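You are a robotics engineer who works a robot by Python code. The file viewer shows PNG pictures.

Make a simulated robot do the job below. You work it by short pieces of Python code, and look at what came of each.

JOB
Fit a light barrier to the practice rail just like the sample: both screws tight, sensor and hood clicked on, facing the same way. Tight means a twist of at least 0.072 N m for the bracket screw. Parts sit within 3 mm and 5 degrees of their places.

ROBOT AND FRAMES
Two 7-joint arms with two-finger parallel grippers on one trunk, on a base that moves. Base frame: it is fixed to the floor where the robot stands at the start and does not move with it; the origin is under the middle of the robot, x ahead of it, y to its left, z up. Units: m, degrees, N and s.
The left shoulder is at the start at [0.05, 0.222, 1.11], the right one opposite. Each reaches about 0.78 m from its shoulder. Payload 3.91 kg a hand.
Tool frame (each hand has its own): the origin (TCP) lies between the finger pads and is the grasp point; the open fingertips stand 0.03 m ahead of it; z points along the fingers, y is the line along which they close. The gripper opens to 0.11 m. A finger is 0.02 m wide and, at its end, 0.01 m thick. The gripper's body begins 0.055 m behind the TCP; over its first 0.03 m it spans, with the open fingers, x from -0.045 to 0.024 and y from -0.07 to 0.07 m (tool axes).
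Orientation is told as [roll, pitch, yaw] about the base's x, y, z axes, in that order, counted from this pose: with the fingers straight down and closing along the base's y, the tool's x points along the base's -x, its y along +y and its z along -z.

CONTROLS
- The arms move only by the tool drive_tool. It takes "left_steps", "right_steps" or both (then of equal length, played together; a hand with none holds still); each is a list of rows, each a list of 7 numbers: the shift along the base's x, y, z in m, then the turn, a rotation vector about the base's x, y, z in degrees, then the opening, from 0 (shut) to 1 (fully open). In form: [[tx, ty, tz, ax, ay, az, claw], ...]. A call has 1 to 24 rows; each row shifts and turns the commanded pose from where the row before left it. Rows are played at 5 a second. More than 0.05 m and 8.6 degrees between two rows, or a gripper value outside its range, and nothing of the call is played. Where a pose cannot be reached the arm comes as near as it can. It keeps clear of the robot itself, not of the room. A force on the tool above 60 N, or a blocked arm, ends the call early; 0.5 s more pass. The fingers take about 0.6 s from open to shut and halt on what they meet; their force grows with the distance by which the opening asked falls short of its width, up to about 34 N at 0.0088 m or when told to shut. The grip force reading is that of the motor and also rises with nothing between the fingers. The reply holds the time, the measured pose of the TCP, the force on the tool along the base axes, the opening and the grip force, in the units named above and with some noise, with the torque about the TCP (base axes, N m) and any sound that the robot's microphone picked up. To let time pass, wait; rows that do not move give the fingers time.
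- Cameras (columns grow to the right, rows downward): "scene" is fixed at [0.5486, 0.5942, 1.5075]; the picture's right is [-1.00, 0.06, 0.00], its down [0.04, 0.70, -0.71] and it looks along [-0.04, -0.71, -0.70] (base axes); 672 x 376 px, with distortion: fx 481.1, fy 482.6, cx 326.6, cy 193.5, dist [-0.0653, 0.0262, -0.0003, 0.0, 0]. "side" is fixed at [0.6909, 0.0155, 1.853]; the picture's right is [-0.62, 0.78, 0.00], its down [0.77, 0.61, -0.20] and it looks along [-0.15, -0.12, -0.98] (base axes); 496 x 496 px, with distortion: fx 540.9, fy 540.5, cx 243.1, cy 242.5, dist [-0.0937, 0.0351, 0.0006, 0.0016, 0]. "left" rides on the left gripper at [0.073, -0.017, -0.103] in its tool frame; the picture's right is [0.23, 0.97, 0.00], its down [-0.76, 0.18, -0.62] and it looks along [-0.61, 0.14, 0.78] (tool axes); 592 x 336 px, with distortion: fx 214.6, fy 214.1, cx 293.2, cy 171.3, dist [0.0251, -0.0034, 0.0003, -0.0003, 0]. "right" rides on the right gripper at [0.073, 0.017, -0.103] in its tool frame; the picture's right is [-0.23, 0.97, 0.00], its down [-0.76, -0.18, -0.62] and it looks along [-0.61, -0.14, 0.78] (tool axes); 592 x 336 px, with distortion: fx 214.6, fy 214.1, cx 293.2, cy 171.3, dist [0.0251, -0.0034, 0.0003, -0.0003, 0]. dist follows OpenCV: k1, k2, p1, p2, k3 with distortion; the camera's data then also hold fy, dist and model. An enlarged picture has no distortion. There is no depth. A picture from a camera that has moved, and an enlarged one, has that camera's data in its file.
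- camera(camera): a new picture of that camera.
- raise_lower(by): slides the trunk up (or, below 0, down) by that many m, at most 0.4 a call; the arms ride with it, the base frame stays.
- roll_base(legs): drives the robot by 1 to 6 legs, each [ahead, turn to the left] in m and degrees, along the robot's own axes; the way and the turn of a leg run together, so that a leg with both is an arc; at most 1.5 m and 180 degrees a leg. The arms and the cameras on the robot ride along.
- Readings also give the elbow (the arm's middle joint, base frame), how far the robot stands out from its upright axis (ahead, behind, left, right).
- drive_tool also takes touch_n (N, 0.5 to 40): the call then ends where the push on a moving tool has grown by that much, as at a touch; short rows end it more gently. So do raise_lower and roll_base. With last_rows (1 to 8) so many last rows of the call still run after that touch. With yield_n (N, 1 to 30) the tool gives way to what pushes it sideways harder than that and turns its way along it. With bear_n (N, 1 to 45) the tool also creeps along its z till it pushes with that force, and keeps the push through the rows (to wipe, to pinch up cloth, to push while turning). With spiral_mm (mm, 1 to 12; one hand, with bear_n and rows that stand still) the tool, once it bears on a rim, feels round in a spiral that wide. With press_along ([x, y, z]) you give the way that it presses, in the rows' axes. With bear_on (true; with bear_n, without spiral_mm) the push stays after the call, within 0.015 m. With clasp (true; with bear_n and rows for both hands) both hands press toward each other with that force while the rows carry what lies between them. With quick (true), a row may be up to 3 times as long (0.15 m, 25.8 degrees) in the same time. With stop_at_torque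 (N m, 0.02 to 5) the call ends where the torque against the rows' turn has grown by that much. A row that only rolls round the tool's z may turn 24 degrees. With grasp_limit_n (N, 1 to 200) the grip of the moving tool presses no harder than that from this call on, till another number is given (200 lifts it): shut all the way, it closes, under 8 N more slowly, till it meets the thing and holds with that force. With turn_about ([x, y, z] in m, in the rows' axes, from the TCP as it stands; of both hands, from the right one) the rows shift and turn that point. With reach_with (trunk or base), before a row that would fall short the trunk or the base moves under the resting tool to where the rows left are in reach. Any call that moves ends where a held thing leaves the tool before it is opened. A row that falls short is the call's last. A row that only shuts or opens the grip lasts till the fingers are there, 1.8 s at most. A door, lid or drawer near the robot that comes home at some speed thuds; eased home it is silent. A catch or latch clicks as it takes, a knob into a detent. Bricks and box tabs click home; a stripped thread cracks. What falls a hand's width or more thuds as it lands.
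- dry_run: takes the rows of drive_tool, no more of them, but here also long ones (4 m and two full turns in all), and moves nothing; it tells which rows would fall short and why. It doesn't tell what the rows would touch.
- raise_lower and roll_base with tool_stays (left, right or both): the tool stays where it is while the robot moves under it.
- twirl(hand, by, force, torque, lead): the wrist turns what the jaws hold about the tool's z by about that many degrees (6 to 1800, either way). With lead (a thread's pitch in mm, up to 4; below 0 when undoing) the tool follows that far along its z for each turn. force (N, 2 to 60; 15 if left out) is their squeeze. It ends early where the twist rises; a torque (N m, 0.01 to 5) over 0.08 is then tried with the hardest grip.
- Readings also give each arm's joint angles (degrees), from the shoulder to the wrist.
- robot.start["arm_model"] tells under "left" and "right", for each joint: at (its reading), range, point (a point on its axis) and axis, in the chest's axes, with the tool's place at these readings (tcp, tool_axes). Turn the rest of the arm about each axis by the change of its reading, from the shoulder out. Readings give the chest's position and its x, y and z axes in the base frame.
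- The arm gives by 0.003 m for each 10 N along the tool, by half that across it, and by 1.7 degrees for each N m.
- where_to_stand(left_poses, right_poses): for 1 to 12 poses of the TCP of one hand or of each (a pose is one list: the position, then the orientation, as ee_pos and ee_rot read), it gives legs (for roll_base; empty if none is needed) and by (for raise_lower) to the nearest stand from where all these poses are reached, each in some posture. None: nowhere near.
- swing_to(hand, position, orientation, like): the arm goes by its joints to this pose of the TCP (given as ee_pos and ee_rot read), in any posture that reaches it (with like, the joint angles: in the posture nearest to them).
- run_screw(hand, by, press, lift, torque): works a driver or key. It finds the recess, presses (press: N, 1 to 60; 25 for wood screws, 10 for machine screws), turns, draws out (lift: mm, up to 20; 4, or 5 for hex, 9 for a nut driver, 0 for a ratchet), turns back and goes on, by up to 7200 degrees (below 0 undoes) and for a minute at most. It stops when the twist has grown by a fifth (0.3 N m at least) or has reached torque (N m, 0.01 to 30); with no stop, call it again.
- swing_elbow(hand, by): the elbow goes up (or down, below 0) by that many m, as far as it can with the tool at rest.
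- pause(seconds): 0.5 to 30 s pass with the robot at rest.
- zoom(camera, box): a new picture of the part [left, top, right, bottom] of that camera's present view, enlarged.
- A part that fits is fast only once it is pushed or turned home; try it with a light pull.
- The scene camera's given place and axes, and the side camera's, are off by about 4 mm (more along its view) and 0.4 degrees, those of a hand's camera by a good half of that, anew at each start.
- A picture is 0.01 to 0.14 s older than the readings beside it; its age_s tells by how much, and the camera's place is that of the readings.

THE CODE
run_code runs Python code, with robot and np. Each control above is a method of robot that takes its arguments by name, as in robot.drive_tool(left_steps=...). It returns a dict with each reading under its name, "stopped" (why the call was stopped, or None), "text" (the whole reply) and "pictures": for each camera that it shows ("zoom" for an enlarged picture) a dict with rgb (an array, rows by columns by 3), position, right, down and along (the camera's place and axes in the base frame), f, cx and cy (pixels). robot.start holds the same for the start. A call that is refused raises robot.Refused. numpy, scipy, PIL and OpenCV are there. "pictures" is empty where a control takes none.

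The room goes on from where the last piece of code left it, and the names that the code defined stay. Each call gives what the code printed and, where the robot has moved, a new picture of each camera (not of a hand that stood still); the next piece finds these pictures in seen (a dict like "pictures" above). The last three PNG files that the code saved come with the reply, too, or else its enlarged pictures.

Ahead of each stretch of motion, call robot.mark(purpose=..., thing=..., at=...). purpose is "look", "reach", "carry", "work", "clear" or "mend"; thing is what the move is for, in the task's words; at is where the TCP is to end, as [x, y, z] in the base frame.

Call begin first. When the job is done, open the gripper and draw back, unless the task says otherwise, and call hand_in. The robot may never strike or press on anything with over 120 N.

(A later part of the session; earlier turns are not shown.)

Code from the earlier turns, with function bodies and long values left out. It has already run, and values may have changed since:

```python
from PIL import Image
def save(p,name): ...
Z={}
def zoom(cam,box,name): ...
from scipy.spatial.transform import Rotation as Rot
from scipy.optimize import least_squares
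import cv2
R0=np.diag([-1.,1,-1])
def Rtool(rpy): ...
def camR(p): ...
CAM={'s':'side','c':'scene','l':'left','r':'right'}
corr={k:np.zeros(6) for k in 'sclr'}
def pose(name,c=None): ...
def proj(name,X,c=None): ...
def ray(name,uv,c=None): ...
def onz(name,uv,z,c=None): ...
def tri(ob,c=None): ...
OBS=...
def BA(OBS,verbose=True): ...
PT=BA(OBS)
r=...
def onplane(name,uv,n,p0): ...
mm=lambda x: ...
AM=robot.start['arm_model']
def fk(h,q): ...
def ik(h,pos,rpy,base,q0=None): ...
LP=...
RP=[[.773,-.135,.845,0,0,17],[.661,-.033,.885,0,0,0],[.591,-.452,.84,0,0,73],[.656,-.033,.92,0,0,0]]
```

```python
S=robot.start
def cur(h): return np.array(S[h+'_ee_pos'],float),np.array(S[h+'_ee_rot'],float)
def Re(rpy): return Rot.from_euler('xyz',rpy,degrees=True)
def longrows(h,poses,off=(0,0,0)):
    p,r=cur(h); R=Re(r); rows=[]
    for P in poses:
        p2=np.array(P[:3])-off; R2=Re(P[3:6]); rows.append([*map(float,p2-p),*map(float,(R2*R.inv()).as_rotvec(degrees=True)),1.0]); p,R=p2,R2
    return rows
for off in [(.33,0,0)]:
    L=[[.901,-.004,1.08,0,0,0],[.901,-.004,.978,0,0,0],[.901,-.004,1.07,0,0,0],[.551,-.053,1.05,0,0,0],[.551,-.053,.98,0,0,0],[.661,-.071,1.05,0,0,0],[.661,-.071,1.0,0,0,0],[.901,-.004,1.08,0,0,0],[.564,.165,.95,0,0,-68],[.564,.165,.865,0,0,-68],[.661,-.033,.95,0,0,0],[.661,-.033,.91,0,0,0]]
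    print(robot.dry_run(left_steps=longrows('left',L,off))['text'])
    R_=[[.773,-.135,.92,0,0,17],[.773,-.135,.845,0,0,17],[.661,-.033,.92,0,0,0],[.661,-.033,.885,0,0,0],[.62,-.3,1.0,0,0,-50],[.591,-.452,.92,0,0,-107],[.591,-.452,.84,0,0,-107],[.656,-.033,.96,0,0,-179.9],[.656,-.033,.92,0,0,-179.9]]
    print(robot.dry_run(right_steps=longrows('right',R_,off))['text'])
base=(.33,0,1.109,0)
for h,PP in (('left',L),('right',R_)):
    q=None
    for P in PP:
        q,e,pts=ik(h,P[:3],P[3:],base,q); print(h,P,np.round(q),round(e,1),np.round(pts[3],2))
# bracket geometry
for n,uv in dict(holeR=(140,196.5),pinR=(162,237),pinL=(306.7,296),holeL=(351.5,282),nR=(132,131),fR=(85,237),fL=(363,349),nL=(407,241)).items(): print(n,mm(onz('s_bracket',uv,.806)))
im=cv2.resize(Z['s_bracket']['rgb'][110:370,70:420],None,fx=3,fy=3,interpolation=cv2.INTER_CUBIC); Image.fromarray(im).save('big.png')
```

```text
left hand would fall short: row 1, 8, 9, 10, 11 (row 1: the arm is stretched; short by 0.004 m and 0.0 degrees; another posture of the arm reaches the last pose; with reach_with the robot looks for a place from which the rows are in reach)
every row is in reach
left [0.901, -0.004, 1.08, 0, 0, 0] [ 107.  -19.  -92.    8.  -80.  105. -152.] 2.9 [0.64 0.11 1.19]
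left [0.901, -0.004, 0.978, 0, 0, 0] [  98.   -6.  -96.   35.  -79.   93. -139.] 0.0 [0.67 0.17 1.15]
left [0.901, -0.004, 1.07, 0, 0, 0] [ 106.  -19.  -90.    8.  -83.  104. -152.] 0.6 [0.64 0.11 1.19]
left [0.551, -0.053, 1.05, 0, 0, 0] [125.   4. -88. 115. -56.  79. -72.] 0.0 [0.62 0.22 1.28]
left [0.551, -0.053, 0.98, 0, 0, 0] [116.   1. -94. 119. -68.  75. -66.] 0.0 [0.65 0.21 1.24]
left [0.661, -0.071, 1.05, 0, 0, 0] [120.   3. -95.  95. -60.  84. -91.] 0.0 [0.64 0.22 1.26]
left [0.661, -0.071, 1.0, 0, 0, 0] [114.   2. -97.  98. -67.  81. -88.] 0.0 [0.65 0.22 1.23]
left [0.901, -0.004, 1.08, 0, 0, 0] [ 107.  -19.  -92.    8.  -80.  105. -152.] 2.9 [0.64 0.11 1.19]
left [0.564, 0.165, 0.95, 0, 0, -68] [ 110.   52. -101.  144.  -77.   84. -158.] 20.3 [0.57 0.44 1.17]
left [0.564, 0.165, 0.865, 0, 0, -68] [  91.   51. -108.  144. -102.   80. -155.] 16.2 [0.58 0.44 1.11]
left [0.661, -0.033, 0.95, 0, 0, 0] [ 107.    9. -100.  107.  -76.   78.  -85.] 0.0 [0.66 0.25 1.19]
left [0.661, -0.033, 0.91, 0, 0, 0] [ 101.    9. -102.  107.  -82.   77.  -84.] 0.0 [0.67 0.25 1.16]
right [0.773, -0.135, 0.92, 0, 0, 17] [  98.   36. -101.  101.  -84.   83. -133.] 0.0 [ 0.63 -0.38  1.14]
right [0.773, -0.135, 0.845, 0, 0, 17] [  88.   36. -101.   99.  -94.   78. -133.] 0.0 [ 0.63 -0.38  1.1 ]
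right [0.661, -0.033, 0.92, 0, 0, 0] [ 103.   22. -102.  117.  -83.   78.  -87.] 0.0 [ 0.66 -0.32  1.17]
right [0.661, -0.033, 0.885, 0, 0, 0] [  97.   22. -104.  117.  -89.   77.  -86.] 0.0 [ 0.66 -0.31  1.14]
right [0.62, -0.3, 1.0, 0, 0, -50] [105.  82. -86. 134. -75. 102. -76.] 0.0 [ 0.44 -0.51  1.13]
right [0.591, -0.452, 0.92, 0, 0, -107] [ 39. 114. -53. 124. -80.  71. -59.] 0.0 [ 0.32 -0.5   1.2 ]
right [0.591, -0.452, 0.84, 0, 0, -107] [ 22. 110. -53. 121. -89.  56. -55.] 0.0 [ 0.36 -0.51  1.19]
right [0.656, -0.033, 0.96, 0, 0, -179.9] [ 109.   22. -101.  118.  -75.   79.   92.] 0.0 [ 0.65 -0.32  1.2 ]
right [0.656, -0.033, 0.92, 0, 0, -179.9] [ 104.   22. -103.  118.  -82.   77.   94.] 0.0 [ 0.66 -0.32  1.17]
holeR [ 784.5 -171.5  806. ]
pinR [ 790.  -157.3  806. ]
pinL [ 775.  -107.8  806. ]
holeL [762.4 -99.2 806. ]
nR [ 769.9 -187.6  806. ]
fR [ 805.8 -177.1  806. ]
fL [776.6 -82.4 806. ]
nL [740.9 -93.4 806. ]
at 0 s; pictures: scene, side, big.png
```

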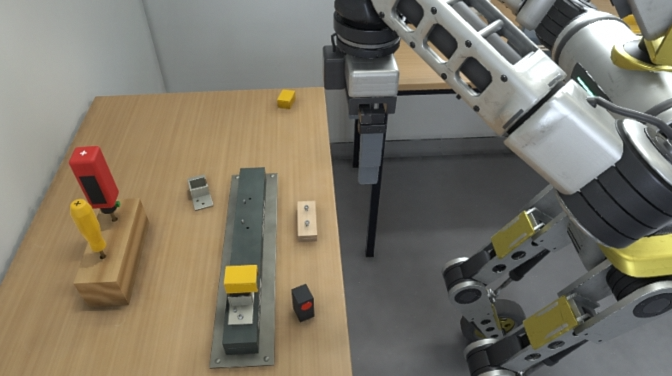

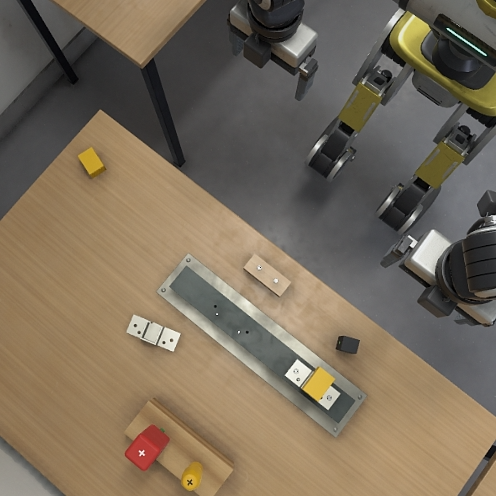

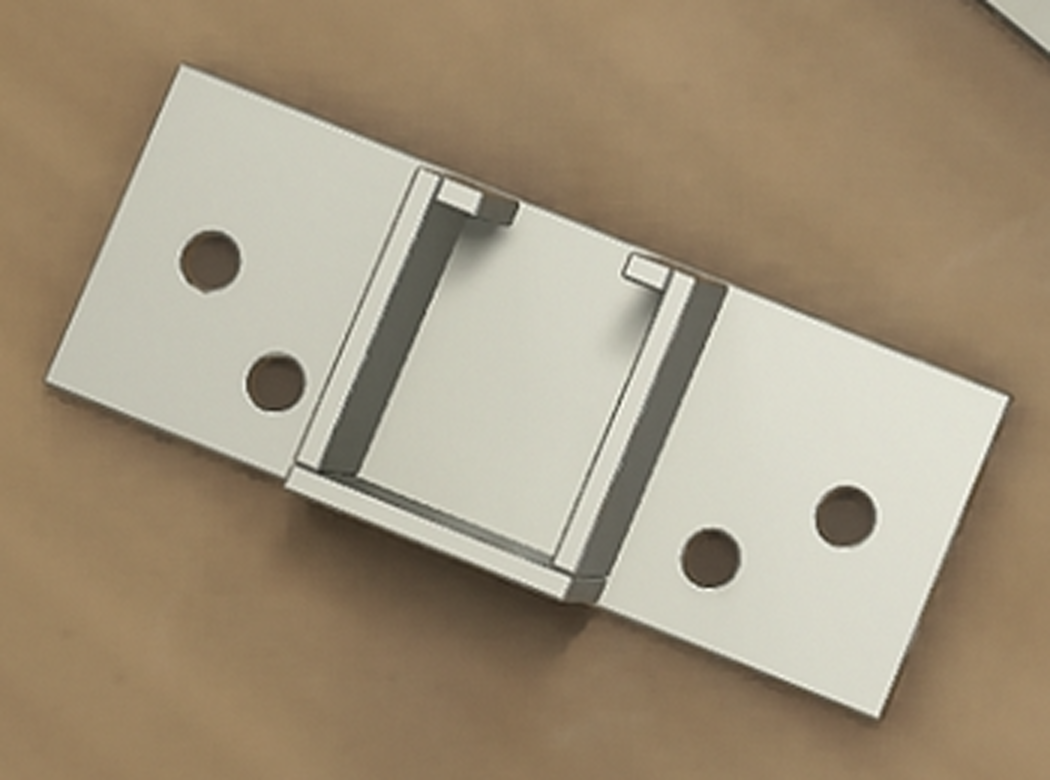

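```python
for off in [(.33,0,.11),(.32,0,.11),(.34,0,.11)]:
    L=[[.901,-.004,1.08,0,0,0],[.901,-.004,.978,0,0,0],[.901,-.004,1.07,0,0,0],[.551,-.053,1.05,0,0,0],[.551,-.053,.98,0,0,0],[.661,-.071,1.05,0,0,0],[.661,-.071,1.0,0,0,0],[.901,-.004,1.08,0,0,0],[.6,.16,.97,0,0,-68],[.564,.165,.915,0,0,-68],[.564,.165,.865,0,0,-68],[.661,-.033,.95,0,0,0],[.661,-.033,.91,0,0,0]]
    print(off,robot.dry_run(left_steps=longrows('left',L,off))['text'])
    print(robot.dry_run(right_steps=longrows('right',R_,off))['text'])
```

```text
(0.33, 0, 0.11) every row is in reach
every row is in reach
(0.32, 0, 0.11) every row is in reach
every row is in reach
(0.34, 0, 0.11) every row is in reach
every row is in reach
at 0 s; pictures: scene, side
```

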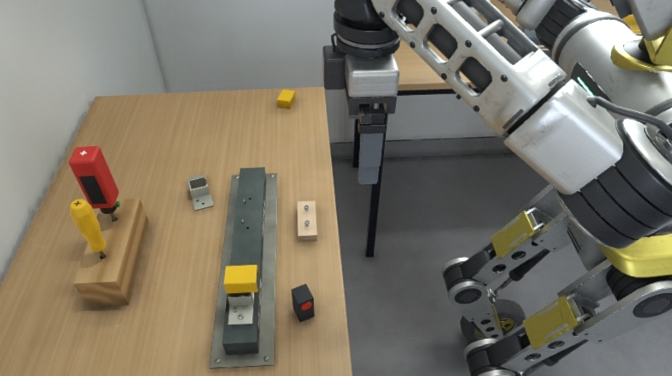

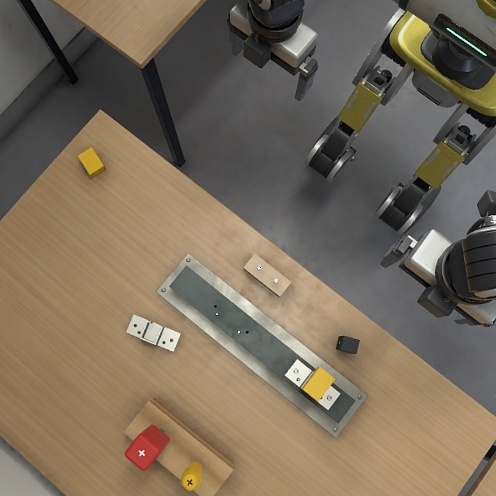

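```python
robot.mark(purpose='reach',thing='bracket',at=[.773,-.135,.845])
S=robot.raise_lower(by=0.11); print(S['stopped'])
S=robot.roll_base(legs=[[0.33,0]]); print(S['text'])
```

```text
None
time_s: 4.4
left_ee_pos: [0.812, 0.1581, 1.2854]
left_ee_rot: [0.0, -0.2, 0.1]
left_contact_force: [0.3, 0.0, 0.7]
left_wrist_torque: [-0.02, 0.03, -0.01]
left_finger_gap: 0.1101
left_finger_force: 0.0
left_joint angles: [118.1, 26.0, -85.7, 68.4, -71.4, 114.0, -132.7]
left_elbow: [0.6198, 0.3368, 1.3507]
right_ee_pos: [0.6764, -0.2045, 1.2442]
right_ee_rot: [0.1, 0.0, 0.1]
right_contact_force: [0.1, -0.6, 0.0]
right_wrist_torque: [0.01, 0.03, 0.02]
right_finger_gap: 0.1101
right_finger_force: 0.1
right_joint angles: [112.5, 50.4, -73.5, 110.7, -62.4, 115.1, -111.3]
right_elbow: [0.5669, -0.4391, 1.3034]
trunk travel left (down, up): [-0.462, 0.02]
robot x, y, heading: [0.3296, 0.0014, -0.2]
stands out: [0.532, 0.293, 0.4, 0.506]
chest position: [0.3287, 0.0001, 1.2205]
chest axes: [[1.0, 0.0025, -0.0003], [-0.0025, 1.0, 0.0], [0.0003, 0.0, 1.0]]
at 4 s; pictures: scene, right, left, side
```

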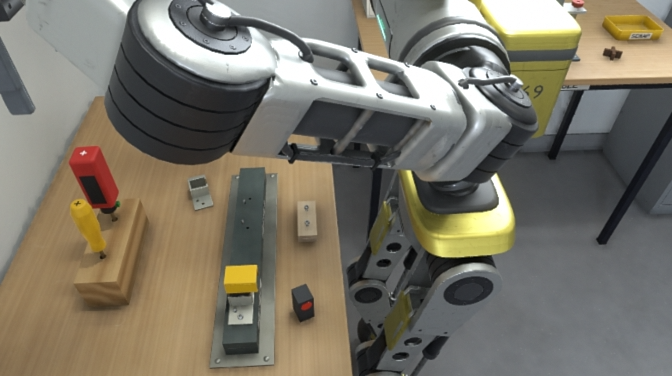

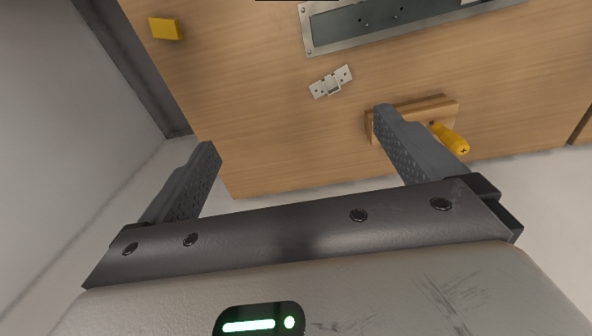

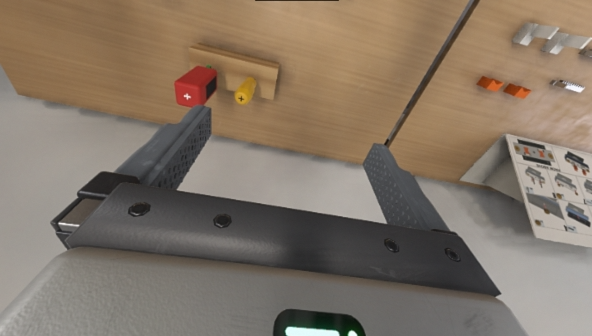

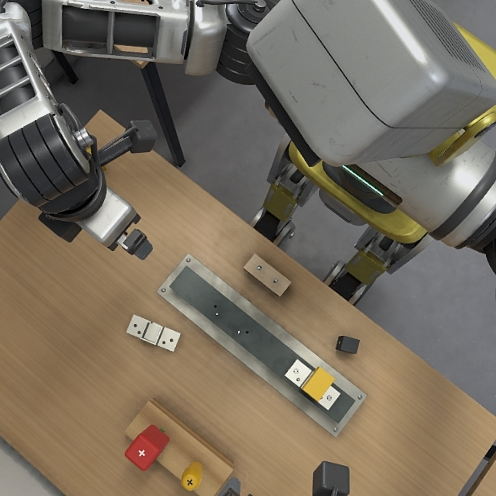

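```python
p=zoom('right',[290,0,410,68],'r_rail1')
p=zoom('right',[282,54,382,110],'r_br1')
p=zoom('left',[165,40,290,111],'l_drv1')
for im,ns in (('r_rail1',['holeR','holeL','pinR','pinL','riv_nR','riv_fR','rail_fR','rail_nR']),('r_br1',['br_pinL','br_holeL','br_nL','br_fL']),('l_drv1',['red','yel','st_nR','st_nL'])):
    print(im,{n:np.round(proj(im,PT[n]),1).tolist() for n in ns})
```

```text
r_rail1 {'holeR': [344.3, 91.1], 'holeL': [548.5, 36.5], 'pinR': [381.5, 113.0], 'pinL': [521.2, 77.0], 'riv_nR': [64.1, 40.9], 'riv_fR': [97.0, 247.4], 'rail_fR': [121.4, 224.1], 'rail_nR': [100.4, 75.5]}
r_br1 {'br_pinL': [355.5, 151.5], 'br_holeL': [374.5, 114.0], 'br_nL': [385.3, 53.1], 'br_fL': [419.4, 141.1]}
l_drv1 {'red': [103.9, 263.8], 'yel': [356.3, 272.2], 'st_nR': [112.6, 35.5], 'st_nL': [530.2, 134.0]}
at 4 s; pictures: r_rail1.png, r_br1.png, l_drv1.png
```

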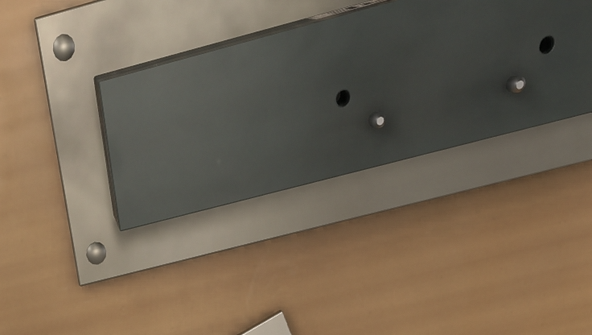

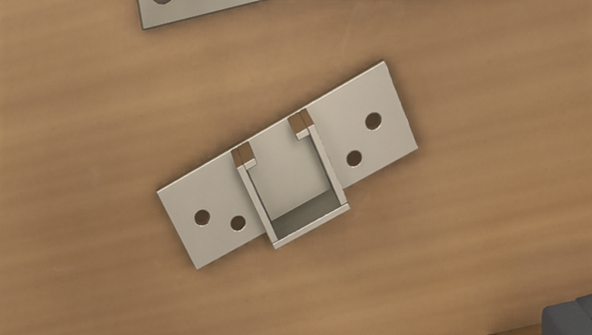

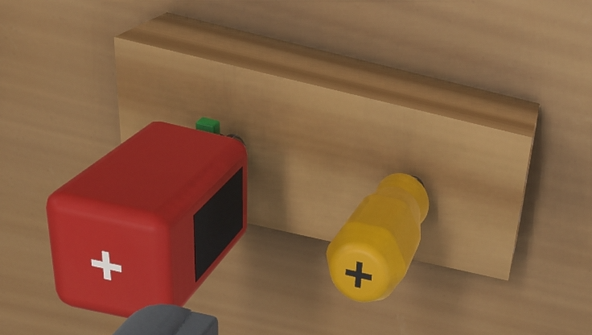

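```python
from scipy.interpolate import PchipInterpolator
CMD={h:np.r_[cur(h)[0],cur(h)[1],1.0] for h in ('left','right')}
def plan(h,wps,v=0.04,w=7.5,nmin=2,n=None):
    P=np.array([CMD[h]]+[np.array(x,float) for x in wps])
    d=np.maximum(np.linalg.norm(np.diff(P[:,:3],axis=0),axis=1)/v,np.abs(np.diff(P[:,3:6],axis=0)).max(1)/w)+1e-6
    s=np.r_[0,np.cumsum(d)]; f=PchipInterpolator(s,P) if len(P)>2 else (lambda t: P[0]+(P[1]-P[0])*(np.asarray(t)[:,None]/s[-1]))
    N=n or max(nmin,int(np.ceil(s[-1]))+1)
    while True:
        wgt=np.ones(N)
        if N>=4: wgt[0]=wgt[-1]=.5
        t=np.r_[0,np.cumsum(wgt)]/wgt.sum()*s[-1]; Q=f(t); rows=[]
        for a,b in zip(Q[:-1],Q[1:]):
            rows.append([*map(float,b[:3]-a[:3]),*map(float,(Re(b[3:6])*Re(a[3:6]).inv()).as_rotvec(degrees=True)),float(np.clip(b[6],0,1))])
        A=np.array(rows)
        if np.linalg.norm(A[:,:3],axis=1).max()<.0495 and np.linalg.norm(A[:,3:6],axis=1).max()<8.5: return rows,Q
        N+=1
def show(h):
    print('t',S['time_s'],'stopped',S['stopped'],'|',h,S[h+'_ee_pos'],S[h+'_ee_rot'],'F',S[h+'_contact_force'],'T',S[h+'_wrist_torque'],'gap',S[h+'_finger_gap'],S[h+'_finger_force'],'q',S[h+'_joint angles'])
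    known=('time_s','left_','right_','trunk','robot x','stands','chest')
    for l in S['text'].splitlines():
        if not l.startswith(known): print('   ',l)
def go(h,wps,v=0.04,w=7.5,nmin=2,hold=0,tail=None,**kw):
    global S
    rows,Q=plan(h,wps,v,w,nmin); end=Q[-1].copy()
    rows+=[[0,0,0,0,0,0,rows[-1][6]]]*hold
    if tail:
        rows+=tail
        for t in tail: end[:3]+=t[:3]; end[6]=t[6]
    assert len(rows)<=24,len(rows)
    S=robot.drive_tool(**{h+'_steps':rows},**kw)
    CMD[h]=end
    if S['stopped'] or 'bear_n' in kw: CMD[h][:3]=cur(h)[0]
    show(h)
robot.mark(purpose='reach',thing='bracket',at=[.774,-.135,.845])
go('right',[[.774,-.1353,.895,0,0,17,.52]])
p=zoom('right',[215,40,415,153],'r_br2')
print({n:np.round(proj('r_br2',PT[n]),1).tolist() for n in ['br_pinL','br_holeL','br_nL','br_fL']})
```

```text
t 7.0 stopped None | right [0.7739, -0.1345, 0.8962] [-0.2, -0.1, 17.0] F [0.5, -0.5, -0.8] T [-0.02, -0.01, 0.02] gap 0.0572 0.1 q [79.9, 34.1, -101.9, 95.1, -100.5, 73.6, -133.4]
    right joints allow a turn about the tool's z of: [310.0, -40.0]
{'br_pinL': [318.8, 199.7], 'br_holeL': [353.7, 161.3], 'br_nL': [388.3, 86.6], 'br_fL': [397.8, 210.5]}
at 7 s; pictures: scene, right, side, r_br2.png
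```

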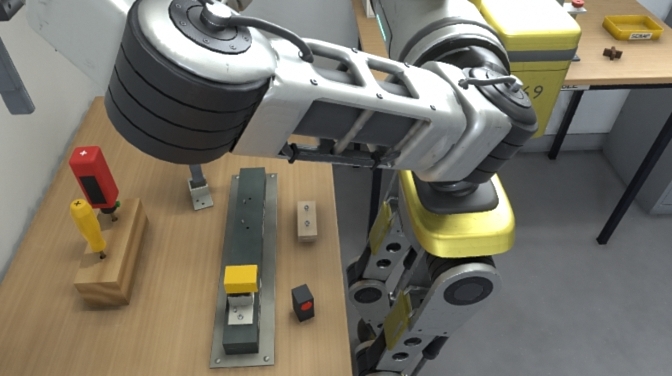

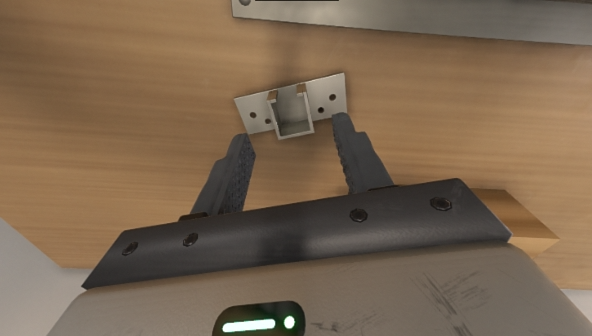

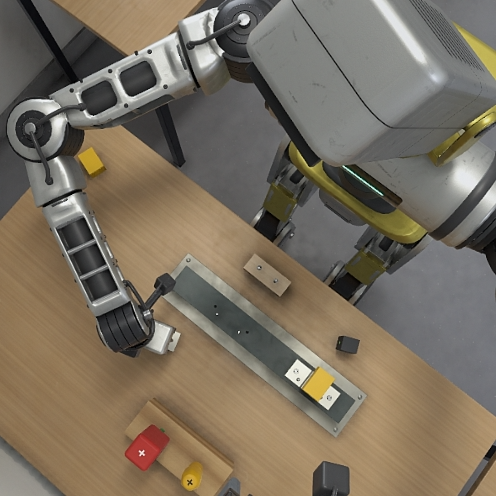

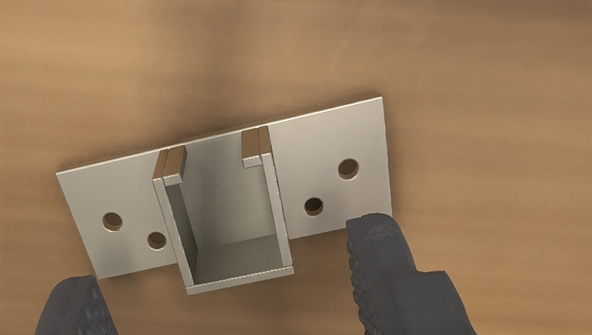

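```python
p=zoom('scene',[145,152,257,215],'c_f2')
p=zoom('side',[112,292,196,376],'s_f2')
p=zoom('right',[190,95,410,220],'r_f2')
for i in range(4):
    q=robot.camera(camera='right')
    print(q['pictures']['right']['position'],q['pictures']['right']['along'],[k for k in q])
print(Z['r_br2']['position'],Z['r_br2']['along'])
```

```text
[ 0.6986 -0.1396  0.9978] [ 0.6233  0.0385 -0.7811] ['stopped', 'text', 'taken', 'pictures']
[ 0.6986 -0.1396  0.9978] [ 0.6233  0.0385 -0.7811] ['stopped', 'text', 'taken', 'pictures']
[ 0.6986 -0.1396  0.9978] [ 0.6233  0.0385 -0.7811] ['stopped', 'text', 'taken', 'pictures']
[ 0.6986 -0.1396  0.9978] [ 0.6233  0.0385 -0.7811] ['stopped', 'text', 'taken', 'pictures']
[ 0.6986 -0.1396  0.9978] [ 0.6233  0.0385 -0.7811]
at 7 s; pictures: c_f2.png, s_f2.png, r_f2.png
```

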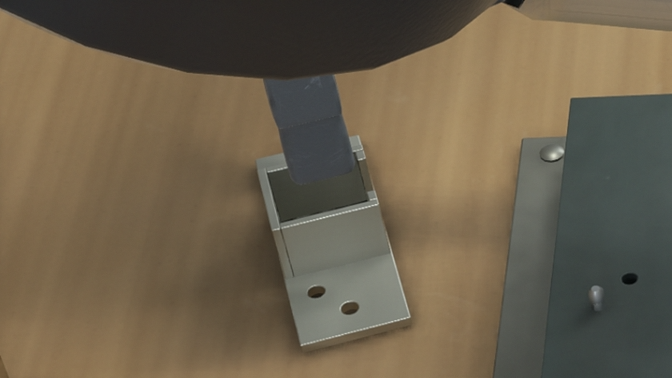

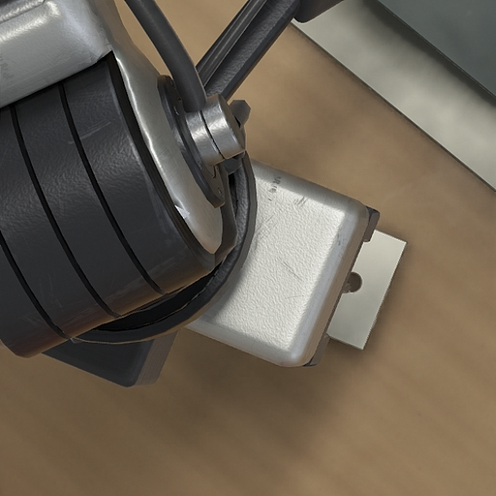

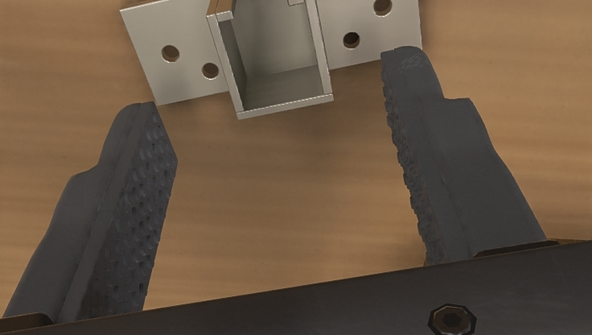

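```python
OLD={n for n in Z if n[0] in 'lr' and not n[-1].isdigit()}
corr['D']=np.zeros(4)
def pose(name,c=None):
    c=corr if c is None else c
    p=Z[name]; k=c[name[0]]
    if 'R' not in p: p['R']=camR(p)
    R=p['R']; o=p['position']+R@k[:3]; R=R@Rot.from_rotvec(k[3:]).as_matrix()
    if name[0] in 'sc' or name in OLD:
        D=c['D']; Rz=Rot.from_rotvec([0,0,D[3]]).as_matrix(); b=np.array([.33,0,0])
        o=Rz@(o-b)+b+D[:3]; R=Rz@R
    return o,R
def add(im,**kw):
    for n,uv in kw.items(): OBS.setdefault(n,{})[im]=uv
add('r_rail1',holeR=(343,98.3),holeL=(546.7,44.5),pinR=(380,120.5),pinL=(519.5,85),riv_nR=(64,47.5),riv_fR=(96,253),rail_fR=(120.5,230),rail_nR=(100,82))
add('s_bracket',br_holeR=(140.3,197),br_pinR=(162,237.3),br_nR=(130.7,131.5),br_fR=(85.3,237),br_pinL=(306.7,296),br_holeL=(351.7,282),br_nL=(406.3,242),br_fL=(363,349),pk_nR=(209,165.7),pk_fR=(165,272),pk_nL=(301.5,202.7),pk_fL=(258,310.3))
add('r_br1',br_pinL=(354,158.5),br_holeL=(373.5,121),br_nL=(384,61),br_fL=(418,148),br_holeR=(202,217.3),br_pinR=(238,223),br_nR=(157,192),br_fR=(197.5,269),pk_fR=(275,248),pk_fL=(349.5,208.5))
add('r_br2',br_pinL=(313.7,206.7),br_holeL=(348.3,169),br_nL=(382,97.5),br_holeR=(112,222),br_pinR=(156.5,240.7),br_nR=(56,174),br_fR=(99,278.5),pk_fR=(188,294),pk_fL=(294,273.5),pk_nR=(152,180),pk_nL=(271,153))
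add('c_f2',pk_fR=(256,160),pk_nR=(359,136),pk_nL=(378,203),pk_fL=(272,229))
for n in ('pk_nR','pk_fR','pk_nL','pk_fL'): OBS[n].pop('c_b2',None)
add('l_drv1',red=(106,265),yel=(358.5,274),st_nR=(114.5,37.5),st_nL=(533,137))
add('s_sample',Sh_nR=(215.5,162))
def BA(OBS,verbose=()):
    names=[n for n in OBS if len(OBS[n])>1]; X0=np.array([tri(OBS[n]) for n in names])
    groups={}
    for i,n in enumerate(names):
        if '_' in n: groups.setdefault(n.split('_')[0],[]).append(i)
    groups['rail']+= [names.index('holeR'),names.index('holeL')]
    ims={}
    for i,n in enumerate(names):
        for im,uv in OBS[n].items(): ims.setdefault(im,[]).append((i,*uv))
    ims={k:np.array(v) for k,v in ims.items()}
    def un(x):
        c={k:x[6*i:6*i+6] for i,k in enumerate('sclr')}; c['D']=x[24:28]; return c,x[28:].reshape(-1,3)
    def res(x):
        c,X=un(x); r=[]
        for im,A in ims.items(): r+=list((proj(im,X[A[:,0].astype(int)],c)-A[:,1:]).ravel()/.8)
        for k in 'sclr':
            s=1 if k in 'sc' else .55
            r+=list(c[k][:3]/(np.array([.0025,.0025,.004])*s))+list(c[k][3:]/(np.radians(.25)*s))
        r+=list(c['D']/[.003,.003,.0005,np.radians(.3)])
        for g in groups.values():
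            z=X[g,2]; r+=list((z-z.mean())/.0003)
        return np.array(r)
    s=least_squares(res,np.r_[np.concatenate([corr[k] for k in 'sclrD']),X0.ravel()],loss='soft_l1',x_scale=.001,max_nfev=40)
    c,X=un(s.x)
    for k in c: corr[k]=c[k].copy()
    PT={n:X[i] for i,n in enumerate(names)}
    for k in c: print(k,np.round(c[k][:3]*1000,1),np.round(np.degrees(c[k][3:]),2))
    for n in names:
        if n.startswith(verbose): print(n,np.round(PT[n]*1000,1),[round(float(np.linalg.norm(proj(im,PT[n])-uv)),1) for im,uv in OBS[n].items()])
    return PT
PT=BA(OBS,('hole','pin','scr','br','pk','red','tab','st','rail'))
def overlay(name,pts,out,k=2,col=(0,255,0)):
    im=cv2.resize(Z[name]['rgb'],None,fx=k,fy=k,interpolation=cv2.INTER_CUBIC).copy()
    for X in pts:
        u=(proj(name,X)+.5)*k-.5; cv2.drawMarker(im,(int(round(u[0])),int(round(u[1]))),col,cv2.MARKER_CROSS,9,1)
    Image.fromarray(im).save(out)
def toolpts(h,L):
    p,r=cur(h); return [p+Rtool(r)@np.array(x) for x in L]
g=S['right_finger_gap']/2
FP=toolpts('right',[[sx*.01,sy*(g+t),z] for sx in(-1,1) for sy in (-1,1) for t in (0,.01) for z in (.03,.0)])
overlay('c_f2',FP,'o1.png'); overlay('r_f2',FP,'o2.png')
```

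```text
s [6.1 0.8 2.7] [-0.22 -0.23  0.06]
c [-0.8  3.1 -1.8] [-0.    0.06  0.31]
l [-1.8 -0.3 -0.6] [ 0.14 -0.17 -0.11]
r [ 0.7  0.5 -1.4] [-0.03 -0.07 -0.09]
D [ 1.9 -0.  -0.3] [-0.06]
holeR [663.2 -71.9 841.2] [0.2, 0.2, 0.6, 0.2, 0.2]
holeL [663.4   3.9 841.1] [0.4, 0.3, 0.6]
pinR [672.5 -60.  849. ] [0.3, 0.5, 0.3, 0.4]
pinL [672.9  -8.2 848.9] [0.4, 0.4, 0.7, 0.7]
scrR [553.6 -53.7 831. ] [0.4, 0.2, 0.8]
scrL [553.8 -13.8 831.1] [0.2, 0.3, 0.7]
rail_nR [ 637.1 -163.   841. ] [0.4, 0.2, 0.6, 0.6, 0.8]
rail_fR [ 688.3 -163.5  841.1] [0.2, 0.1, 0.9, 0.4]
rail_nL [638.4 234.7 840.9] [1.5, 0.9, 2.0, 0.3]
rail_fL [689.6 234.6 841.2] [0.2, 0.5, 0.8]
tab_senA [560.  145.6 802.4] [0.5, 0.6]
tab_senB [548.7 173.1 802.6] [0.5, 0.6]
tab_senD [583.7 155.3 802.7] [0.7, 0.8]
tab_hoodn [ 584.7 -426.1  802.1] [0.4, 0.6, 1.0]
tab_hoodf [ 616.5 -435.9  802.3] [0.3, 0.6]
br_pinL [ 777.5 -108.9  805.1] [0.2, 0.7, 0.7, 0.2]
br_holeL [ 764.9 -100.2  805.1] [0.2, 0.7, 0.6, 0.2]
br_nL [743.8 -94.4 805.2] [0.3, 1.0, 0.2, 0.9]
br_fL [779.2 -83.4 805.1] [0.5, 0.3, 0.8]
pk_nR [ 763.4 -157.3  829.9] [0.3, 0.9, 6.4]
pk_fR [ 797.8 -146.6  829.8] [1.1, 0.7, 0.5, 7.4]
pk_nL [ 753.8 -126.1  829.6] [0.5, 0.2, 0.5]
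pk_fL [ 788.6 -115.4  829.6] [0.8, 1.5, 0.1, 0.5]
red [ 902.9   -4.4 1026.1] [0.7, 0.6, 0.9]
st_nR [866.5 -55.8 871.9] [0.6, 0.9, 1.7]
st_nL [863.8 132.9 871.9] [1.4, 0.1, 2.4]
br_holeR [ 787.2 -172.8  805.1] [0.8, 0.4, 0.4]
br_pinR [ 792.8 -158.6  805.2] [0.6, 0.4, 0.2]
br_nR [ 772.8 -189.3  805.1] [0.5, 0.4, 0.2]
br_fR [ 808.3 -178.3  805.1] [0.2, 0.2, 0.1]
at 7 s; pictures: o1.png, o2.png
```

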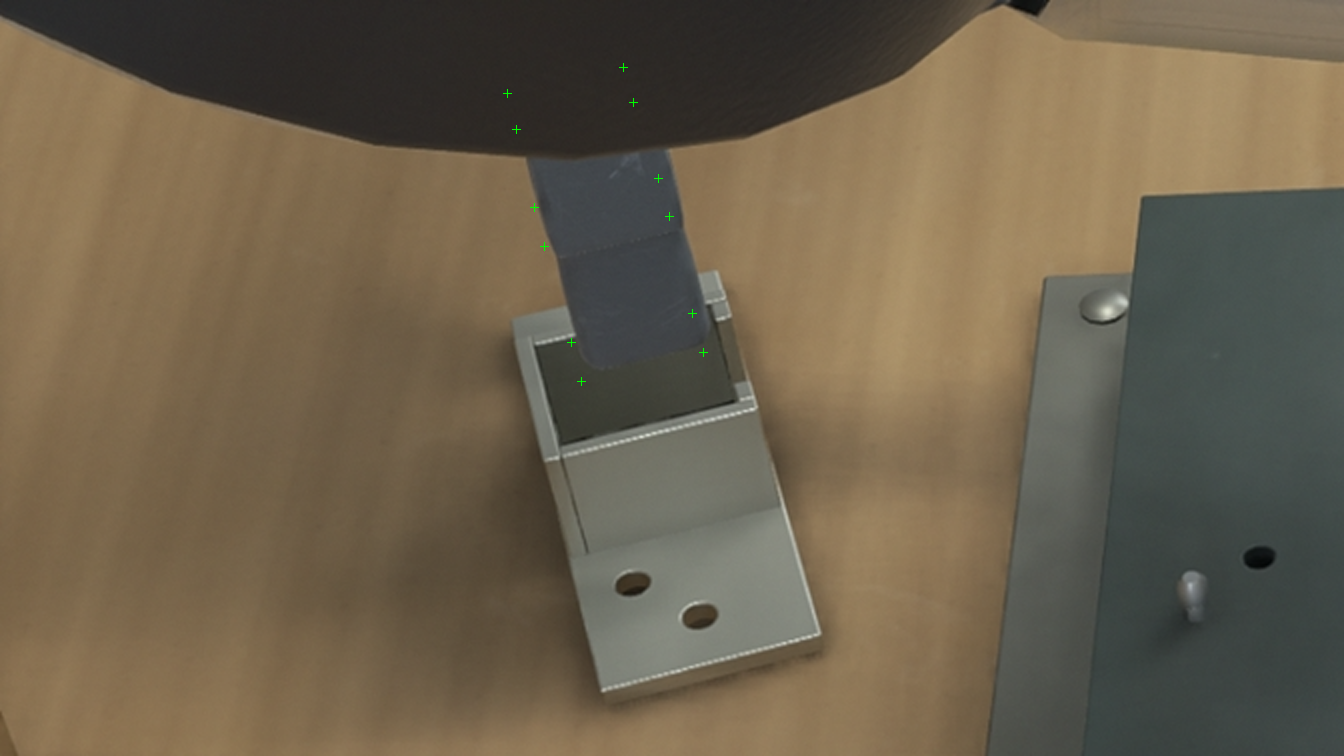

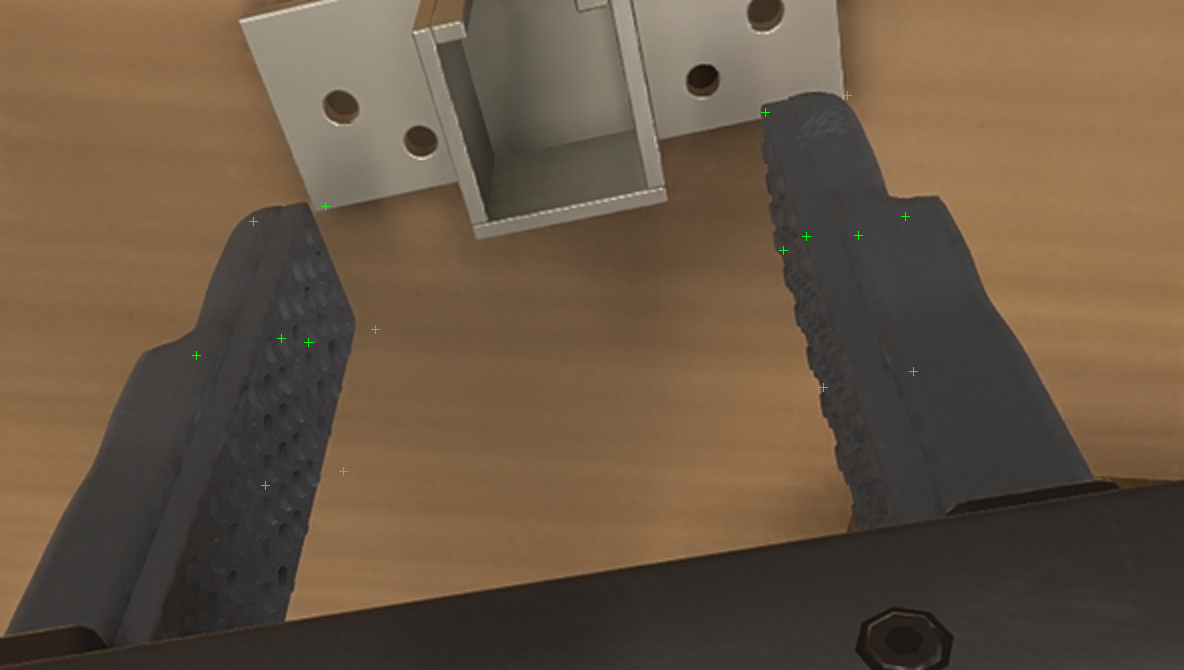

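```python
p=zoom('left',[150,90,250,146],'l_fa1')
p=zoom('left',[330,130,430,186],'l_fb1')
g=S['left_finger_gap']/2
FP=toolpts('left',[[sx*.01,sy*(g+t),z] for sx in(-1,1) for sy in (-1,1) for t in (0,) for z in (.03,.02,.01,.0)])
overlay('l_fa1',FP,'o1.png'); overlay('l_fb1',FP,'o2.png')
TP={'r_f2':cur('right'),'c_f2':cur('right'),'l_fa1':cur('left'),'l_fb1':cur('left')}
for n,(p_,r_) in TP.items():
    if n[0]!='c': print(n,mm(Rtool(r_).T@(Z[n]['position']-p_)),np.round(Rtool(r_).T@camR(Z[n]),4))
```

```text
r_f2 [  73.3   16.8 -101.8] [[-0.227  -0.7624 -0.606 ]
 [ 0.9739 -0.1765 -0.1427]
 [ 0.0018 -0.6225  0.7826]]
l_fa1 [  72.8  -16.6 -101.2] [[ 0.2284 -0.7639 -0.6035]
 [ 0.9736  0.1772  0.1442]
 [-0.0032 -0.6205  0.7842]]
l_fb1 [  72.8  -16.6 -101.2] [[ 0.2284 -0.7639 -0.6035]
 [ 0.9736  0.1772  0.1442]
 [-0.0032 -0.6205  0.7842]]
at 7 s; pictures: l_fb1.png, o1.png, o2.png
```

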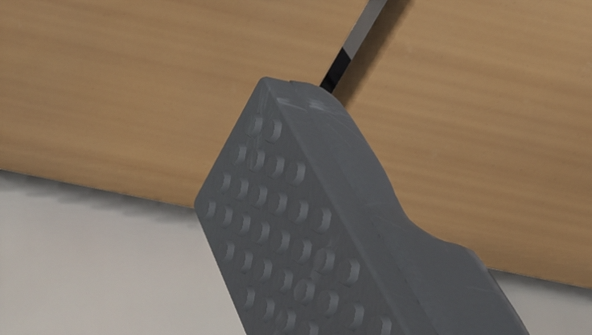

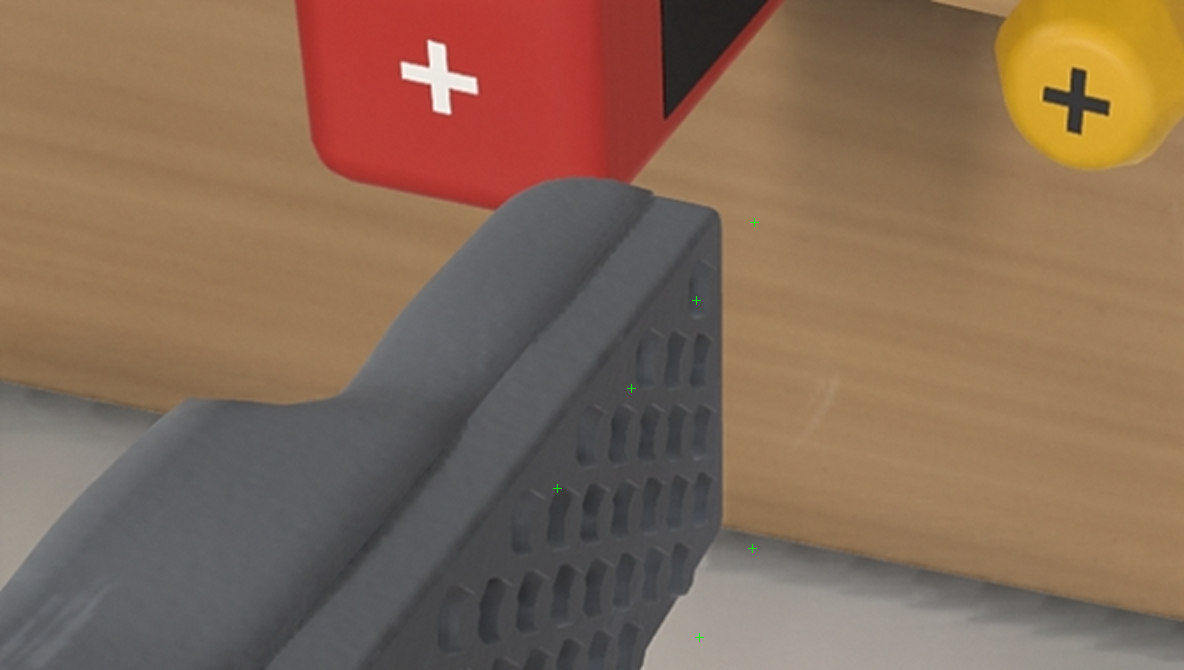

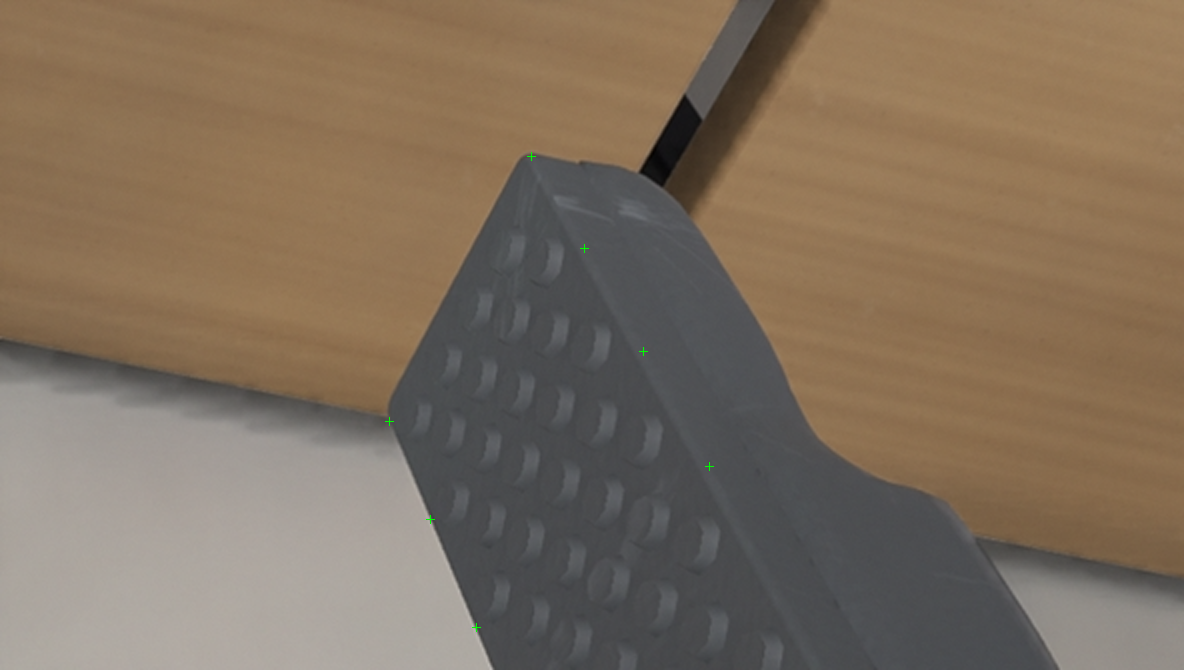

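```python
CMD['right'][:3]+=[0,.0006,.0008]
go('right',[[.7767,-.1353,.843,0,0,17.05,.42]],v=.02,tail=[[0,0,0,0,0,0,.42],[0,0,0,0,0,0,0.0]],grasp_limit_n=25)
p=zoom('right',[195,70,435,206],'r_br3')
print({n:np.round(proj('r_br3',PT[n]),1).tolist() for n in PT if n.startswith(('br','pk'))})
print(mm(Rtool(cur('right')[1]).T@(p['position']-cur('right')[0])))
```

```text
t 9.4 stopped None | right [0.7786, -0.1351, 0.8413] [-0.2, 0.0, 17.0] F [0.4, -0.5, -0.2] T [-0.09, -0.04, 0.03] gap 0.0327 20.4 q [74.2, 31.3, -103.8, 88.3, -104.0, 68.2, -135.5]
    right joints allow a turn about the tool's z of: [340.0, -30.0]
{'br_pinL': [331.2, 161.7], 'br_holeL': [369.1, 124.6], 'br_nL': [408.3, 51.4], 'br_fL': [413.3, 171.8], 'pk_nR': [157.1, 148.3], 'pk_fR': [198.6, 259.3], 'pk_nL': [289.4, 119.5], 'pk_fL': [312.3, 239.1], 'br_holeR': [119.2, 176.7], 'br_pinR': [166.3, 194.8], 'br_nR': [57.9, 130.1], 'br_fR': [107.4, 230.7]}
[  75.4   16.7 -103. ]
at 9 s; pictures: scene, right, side, r_br3.png
```

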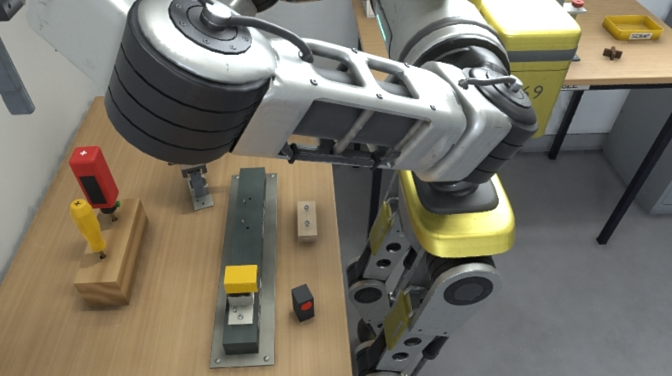

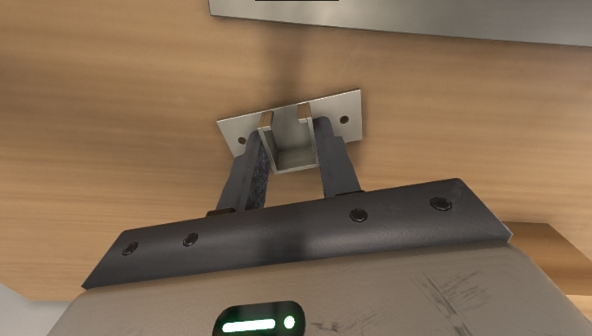

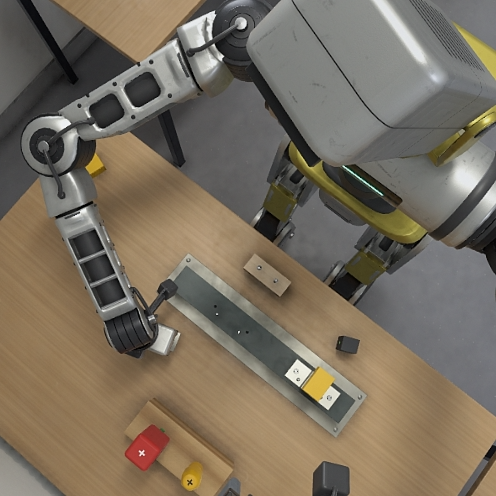

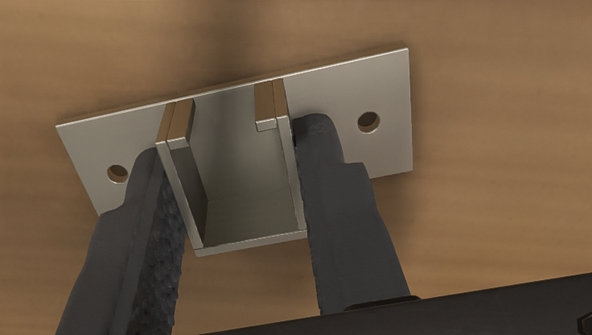

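```python
OFFC={'right':np.array([.073,.017,-.103]),'left':np.array([.073,-.017,-.103])}
RC={'right':Rtool(TP['r_f2'][1]).T@camR(Z['r_f2']),'left':Rtool(TP['l_fa1'][1]).T@camR(Z['l_fa1'])}
def tcp_from(name):
    h=CAM[name[0]]; Rt=camR(Z[name])@RC[h].T
    return Z[name]['position']-Rt@OFFC[h], Rot.from_matrix(Rt@R0.T).as_euler('xyz',degrees=True)
print(tcp_from('r_br3'),tcp_from('r_br2'),CMD['right'])
robot.mark(purpose='carry',thing='bracket',at=[.6635,-.0335,.880])
go('right',[[.772,-.131,.885,0,0,16,0],[.725,-.09,.935,0,0,9,0],[.6638,-.033,.94,0,0,-.15,0]],v=.03)
p=zoom('right',[195,50,435,186],'r_br4')
print(tcp_from('r_br4'))
print({n:np.round(proj('r_br4',PT[n]),1).tolist() for n in PT if n.startswith(('hole','pin'))})
p=zoom('scene',[190,160,302,240],'c_br4')
```

```text
(array([ 0.77634074, -0.13564596,  0.8412471 ]), array([ 0.03641848, -0.04540782, 16.98592455])) (array([ 0.77365736, -0.13480528,  0.89498753]), array([-0.2, -0.1, 17. ])) [ 0.7767 -0.1353  0.843   0.      0.     17.05    0.    ]
t 10.6 stopped stopped in row 4 (right hand): the held thing left the tool; the commanded pose is now the measured one | right [0.7419, -0.105, 0.9246] [-0.1, -0.3, 11.3] F [0.4, 0.0, 0.2] T [0.02, -0.01, 0.03] gap 0.0139 0.1 q [82.8, 32.8, -101.1, 103.6, -99.9, 76.8, -118.7]
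    right joints allow a turn about the tool's z of: [310.0, -50.0]
    stopped in row 4 (right hand): the held thing left the tool; the commanded pose is now the measured one
(array([ 0.74136739, -0.10463368,  0.92329428]), array([ 0.08426653, -0.32767636, 11.42824809]))
{'holeR': [355.1, -143.4], 'holeL': [639.4, -153.1], 'pinR': [400.6, -100.4], 'pinL': [594.9, -105.6]}
at 11 s; pictures: scene, right, side, r_br4.png, c_br4.png
```

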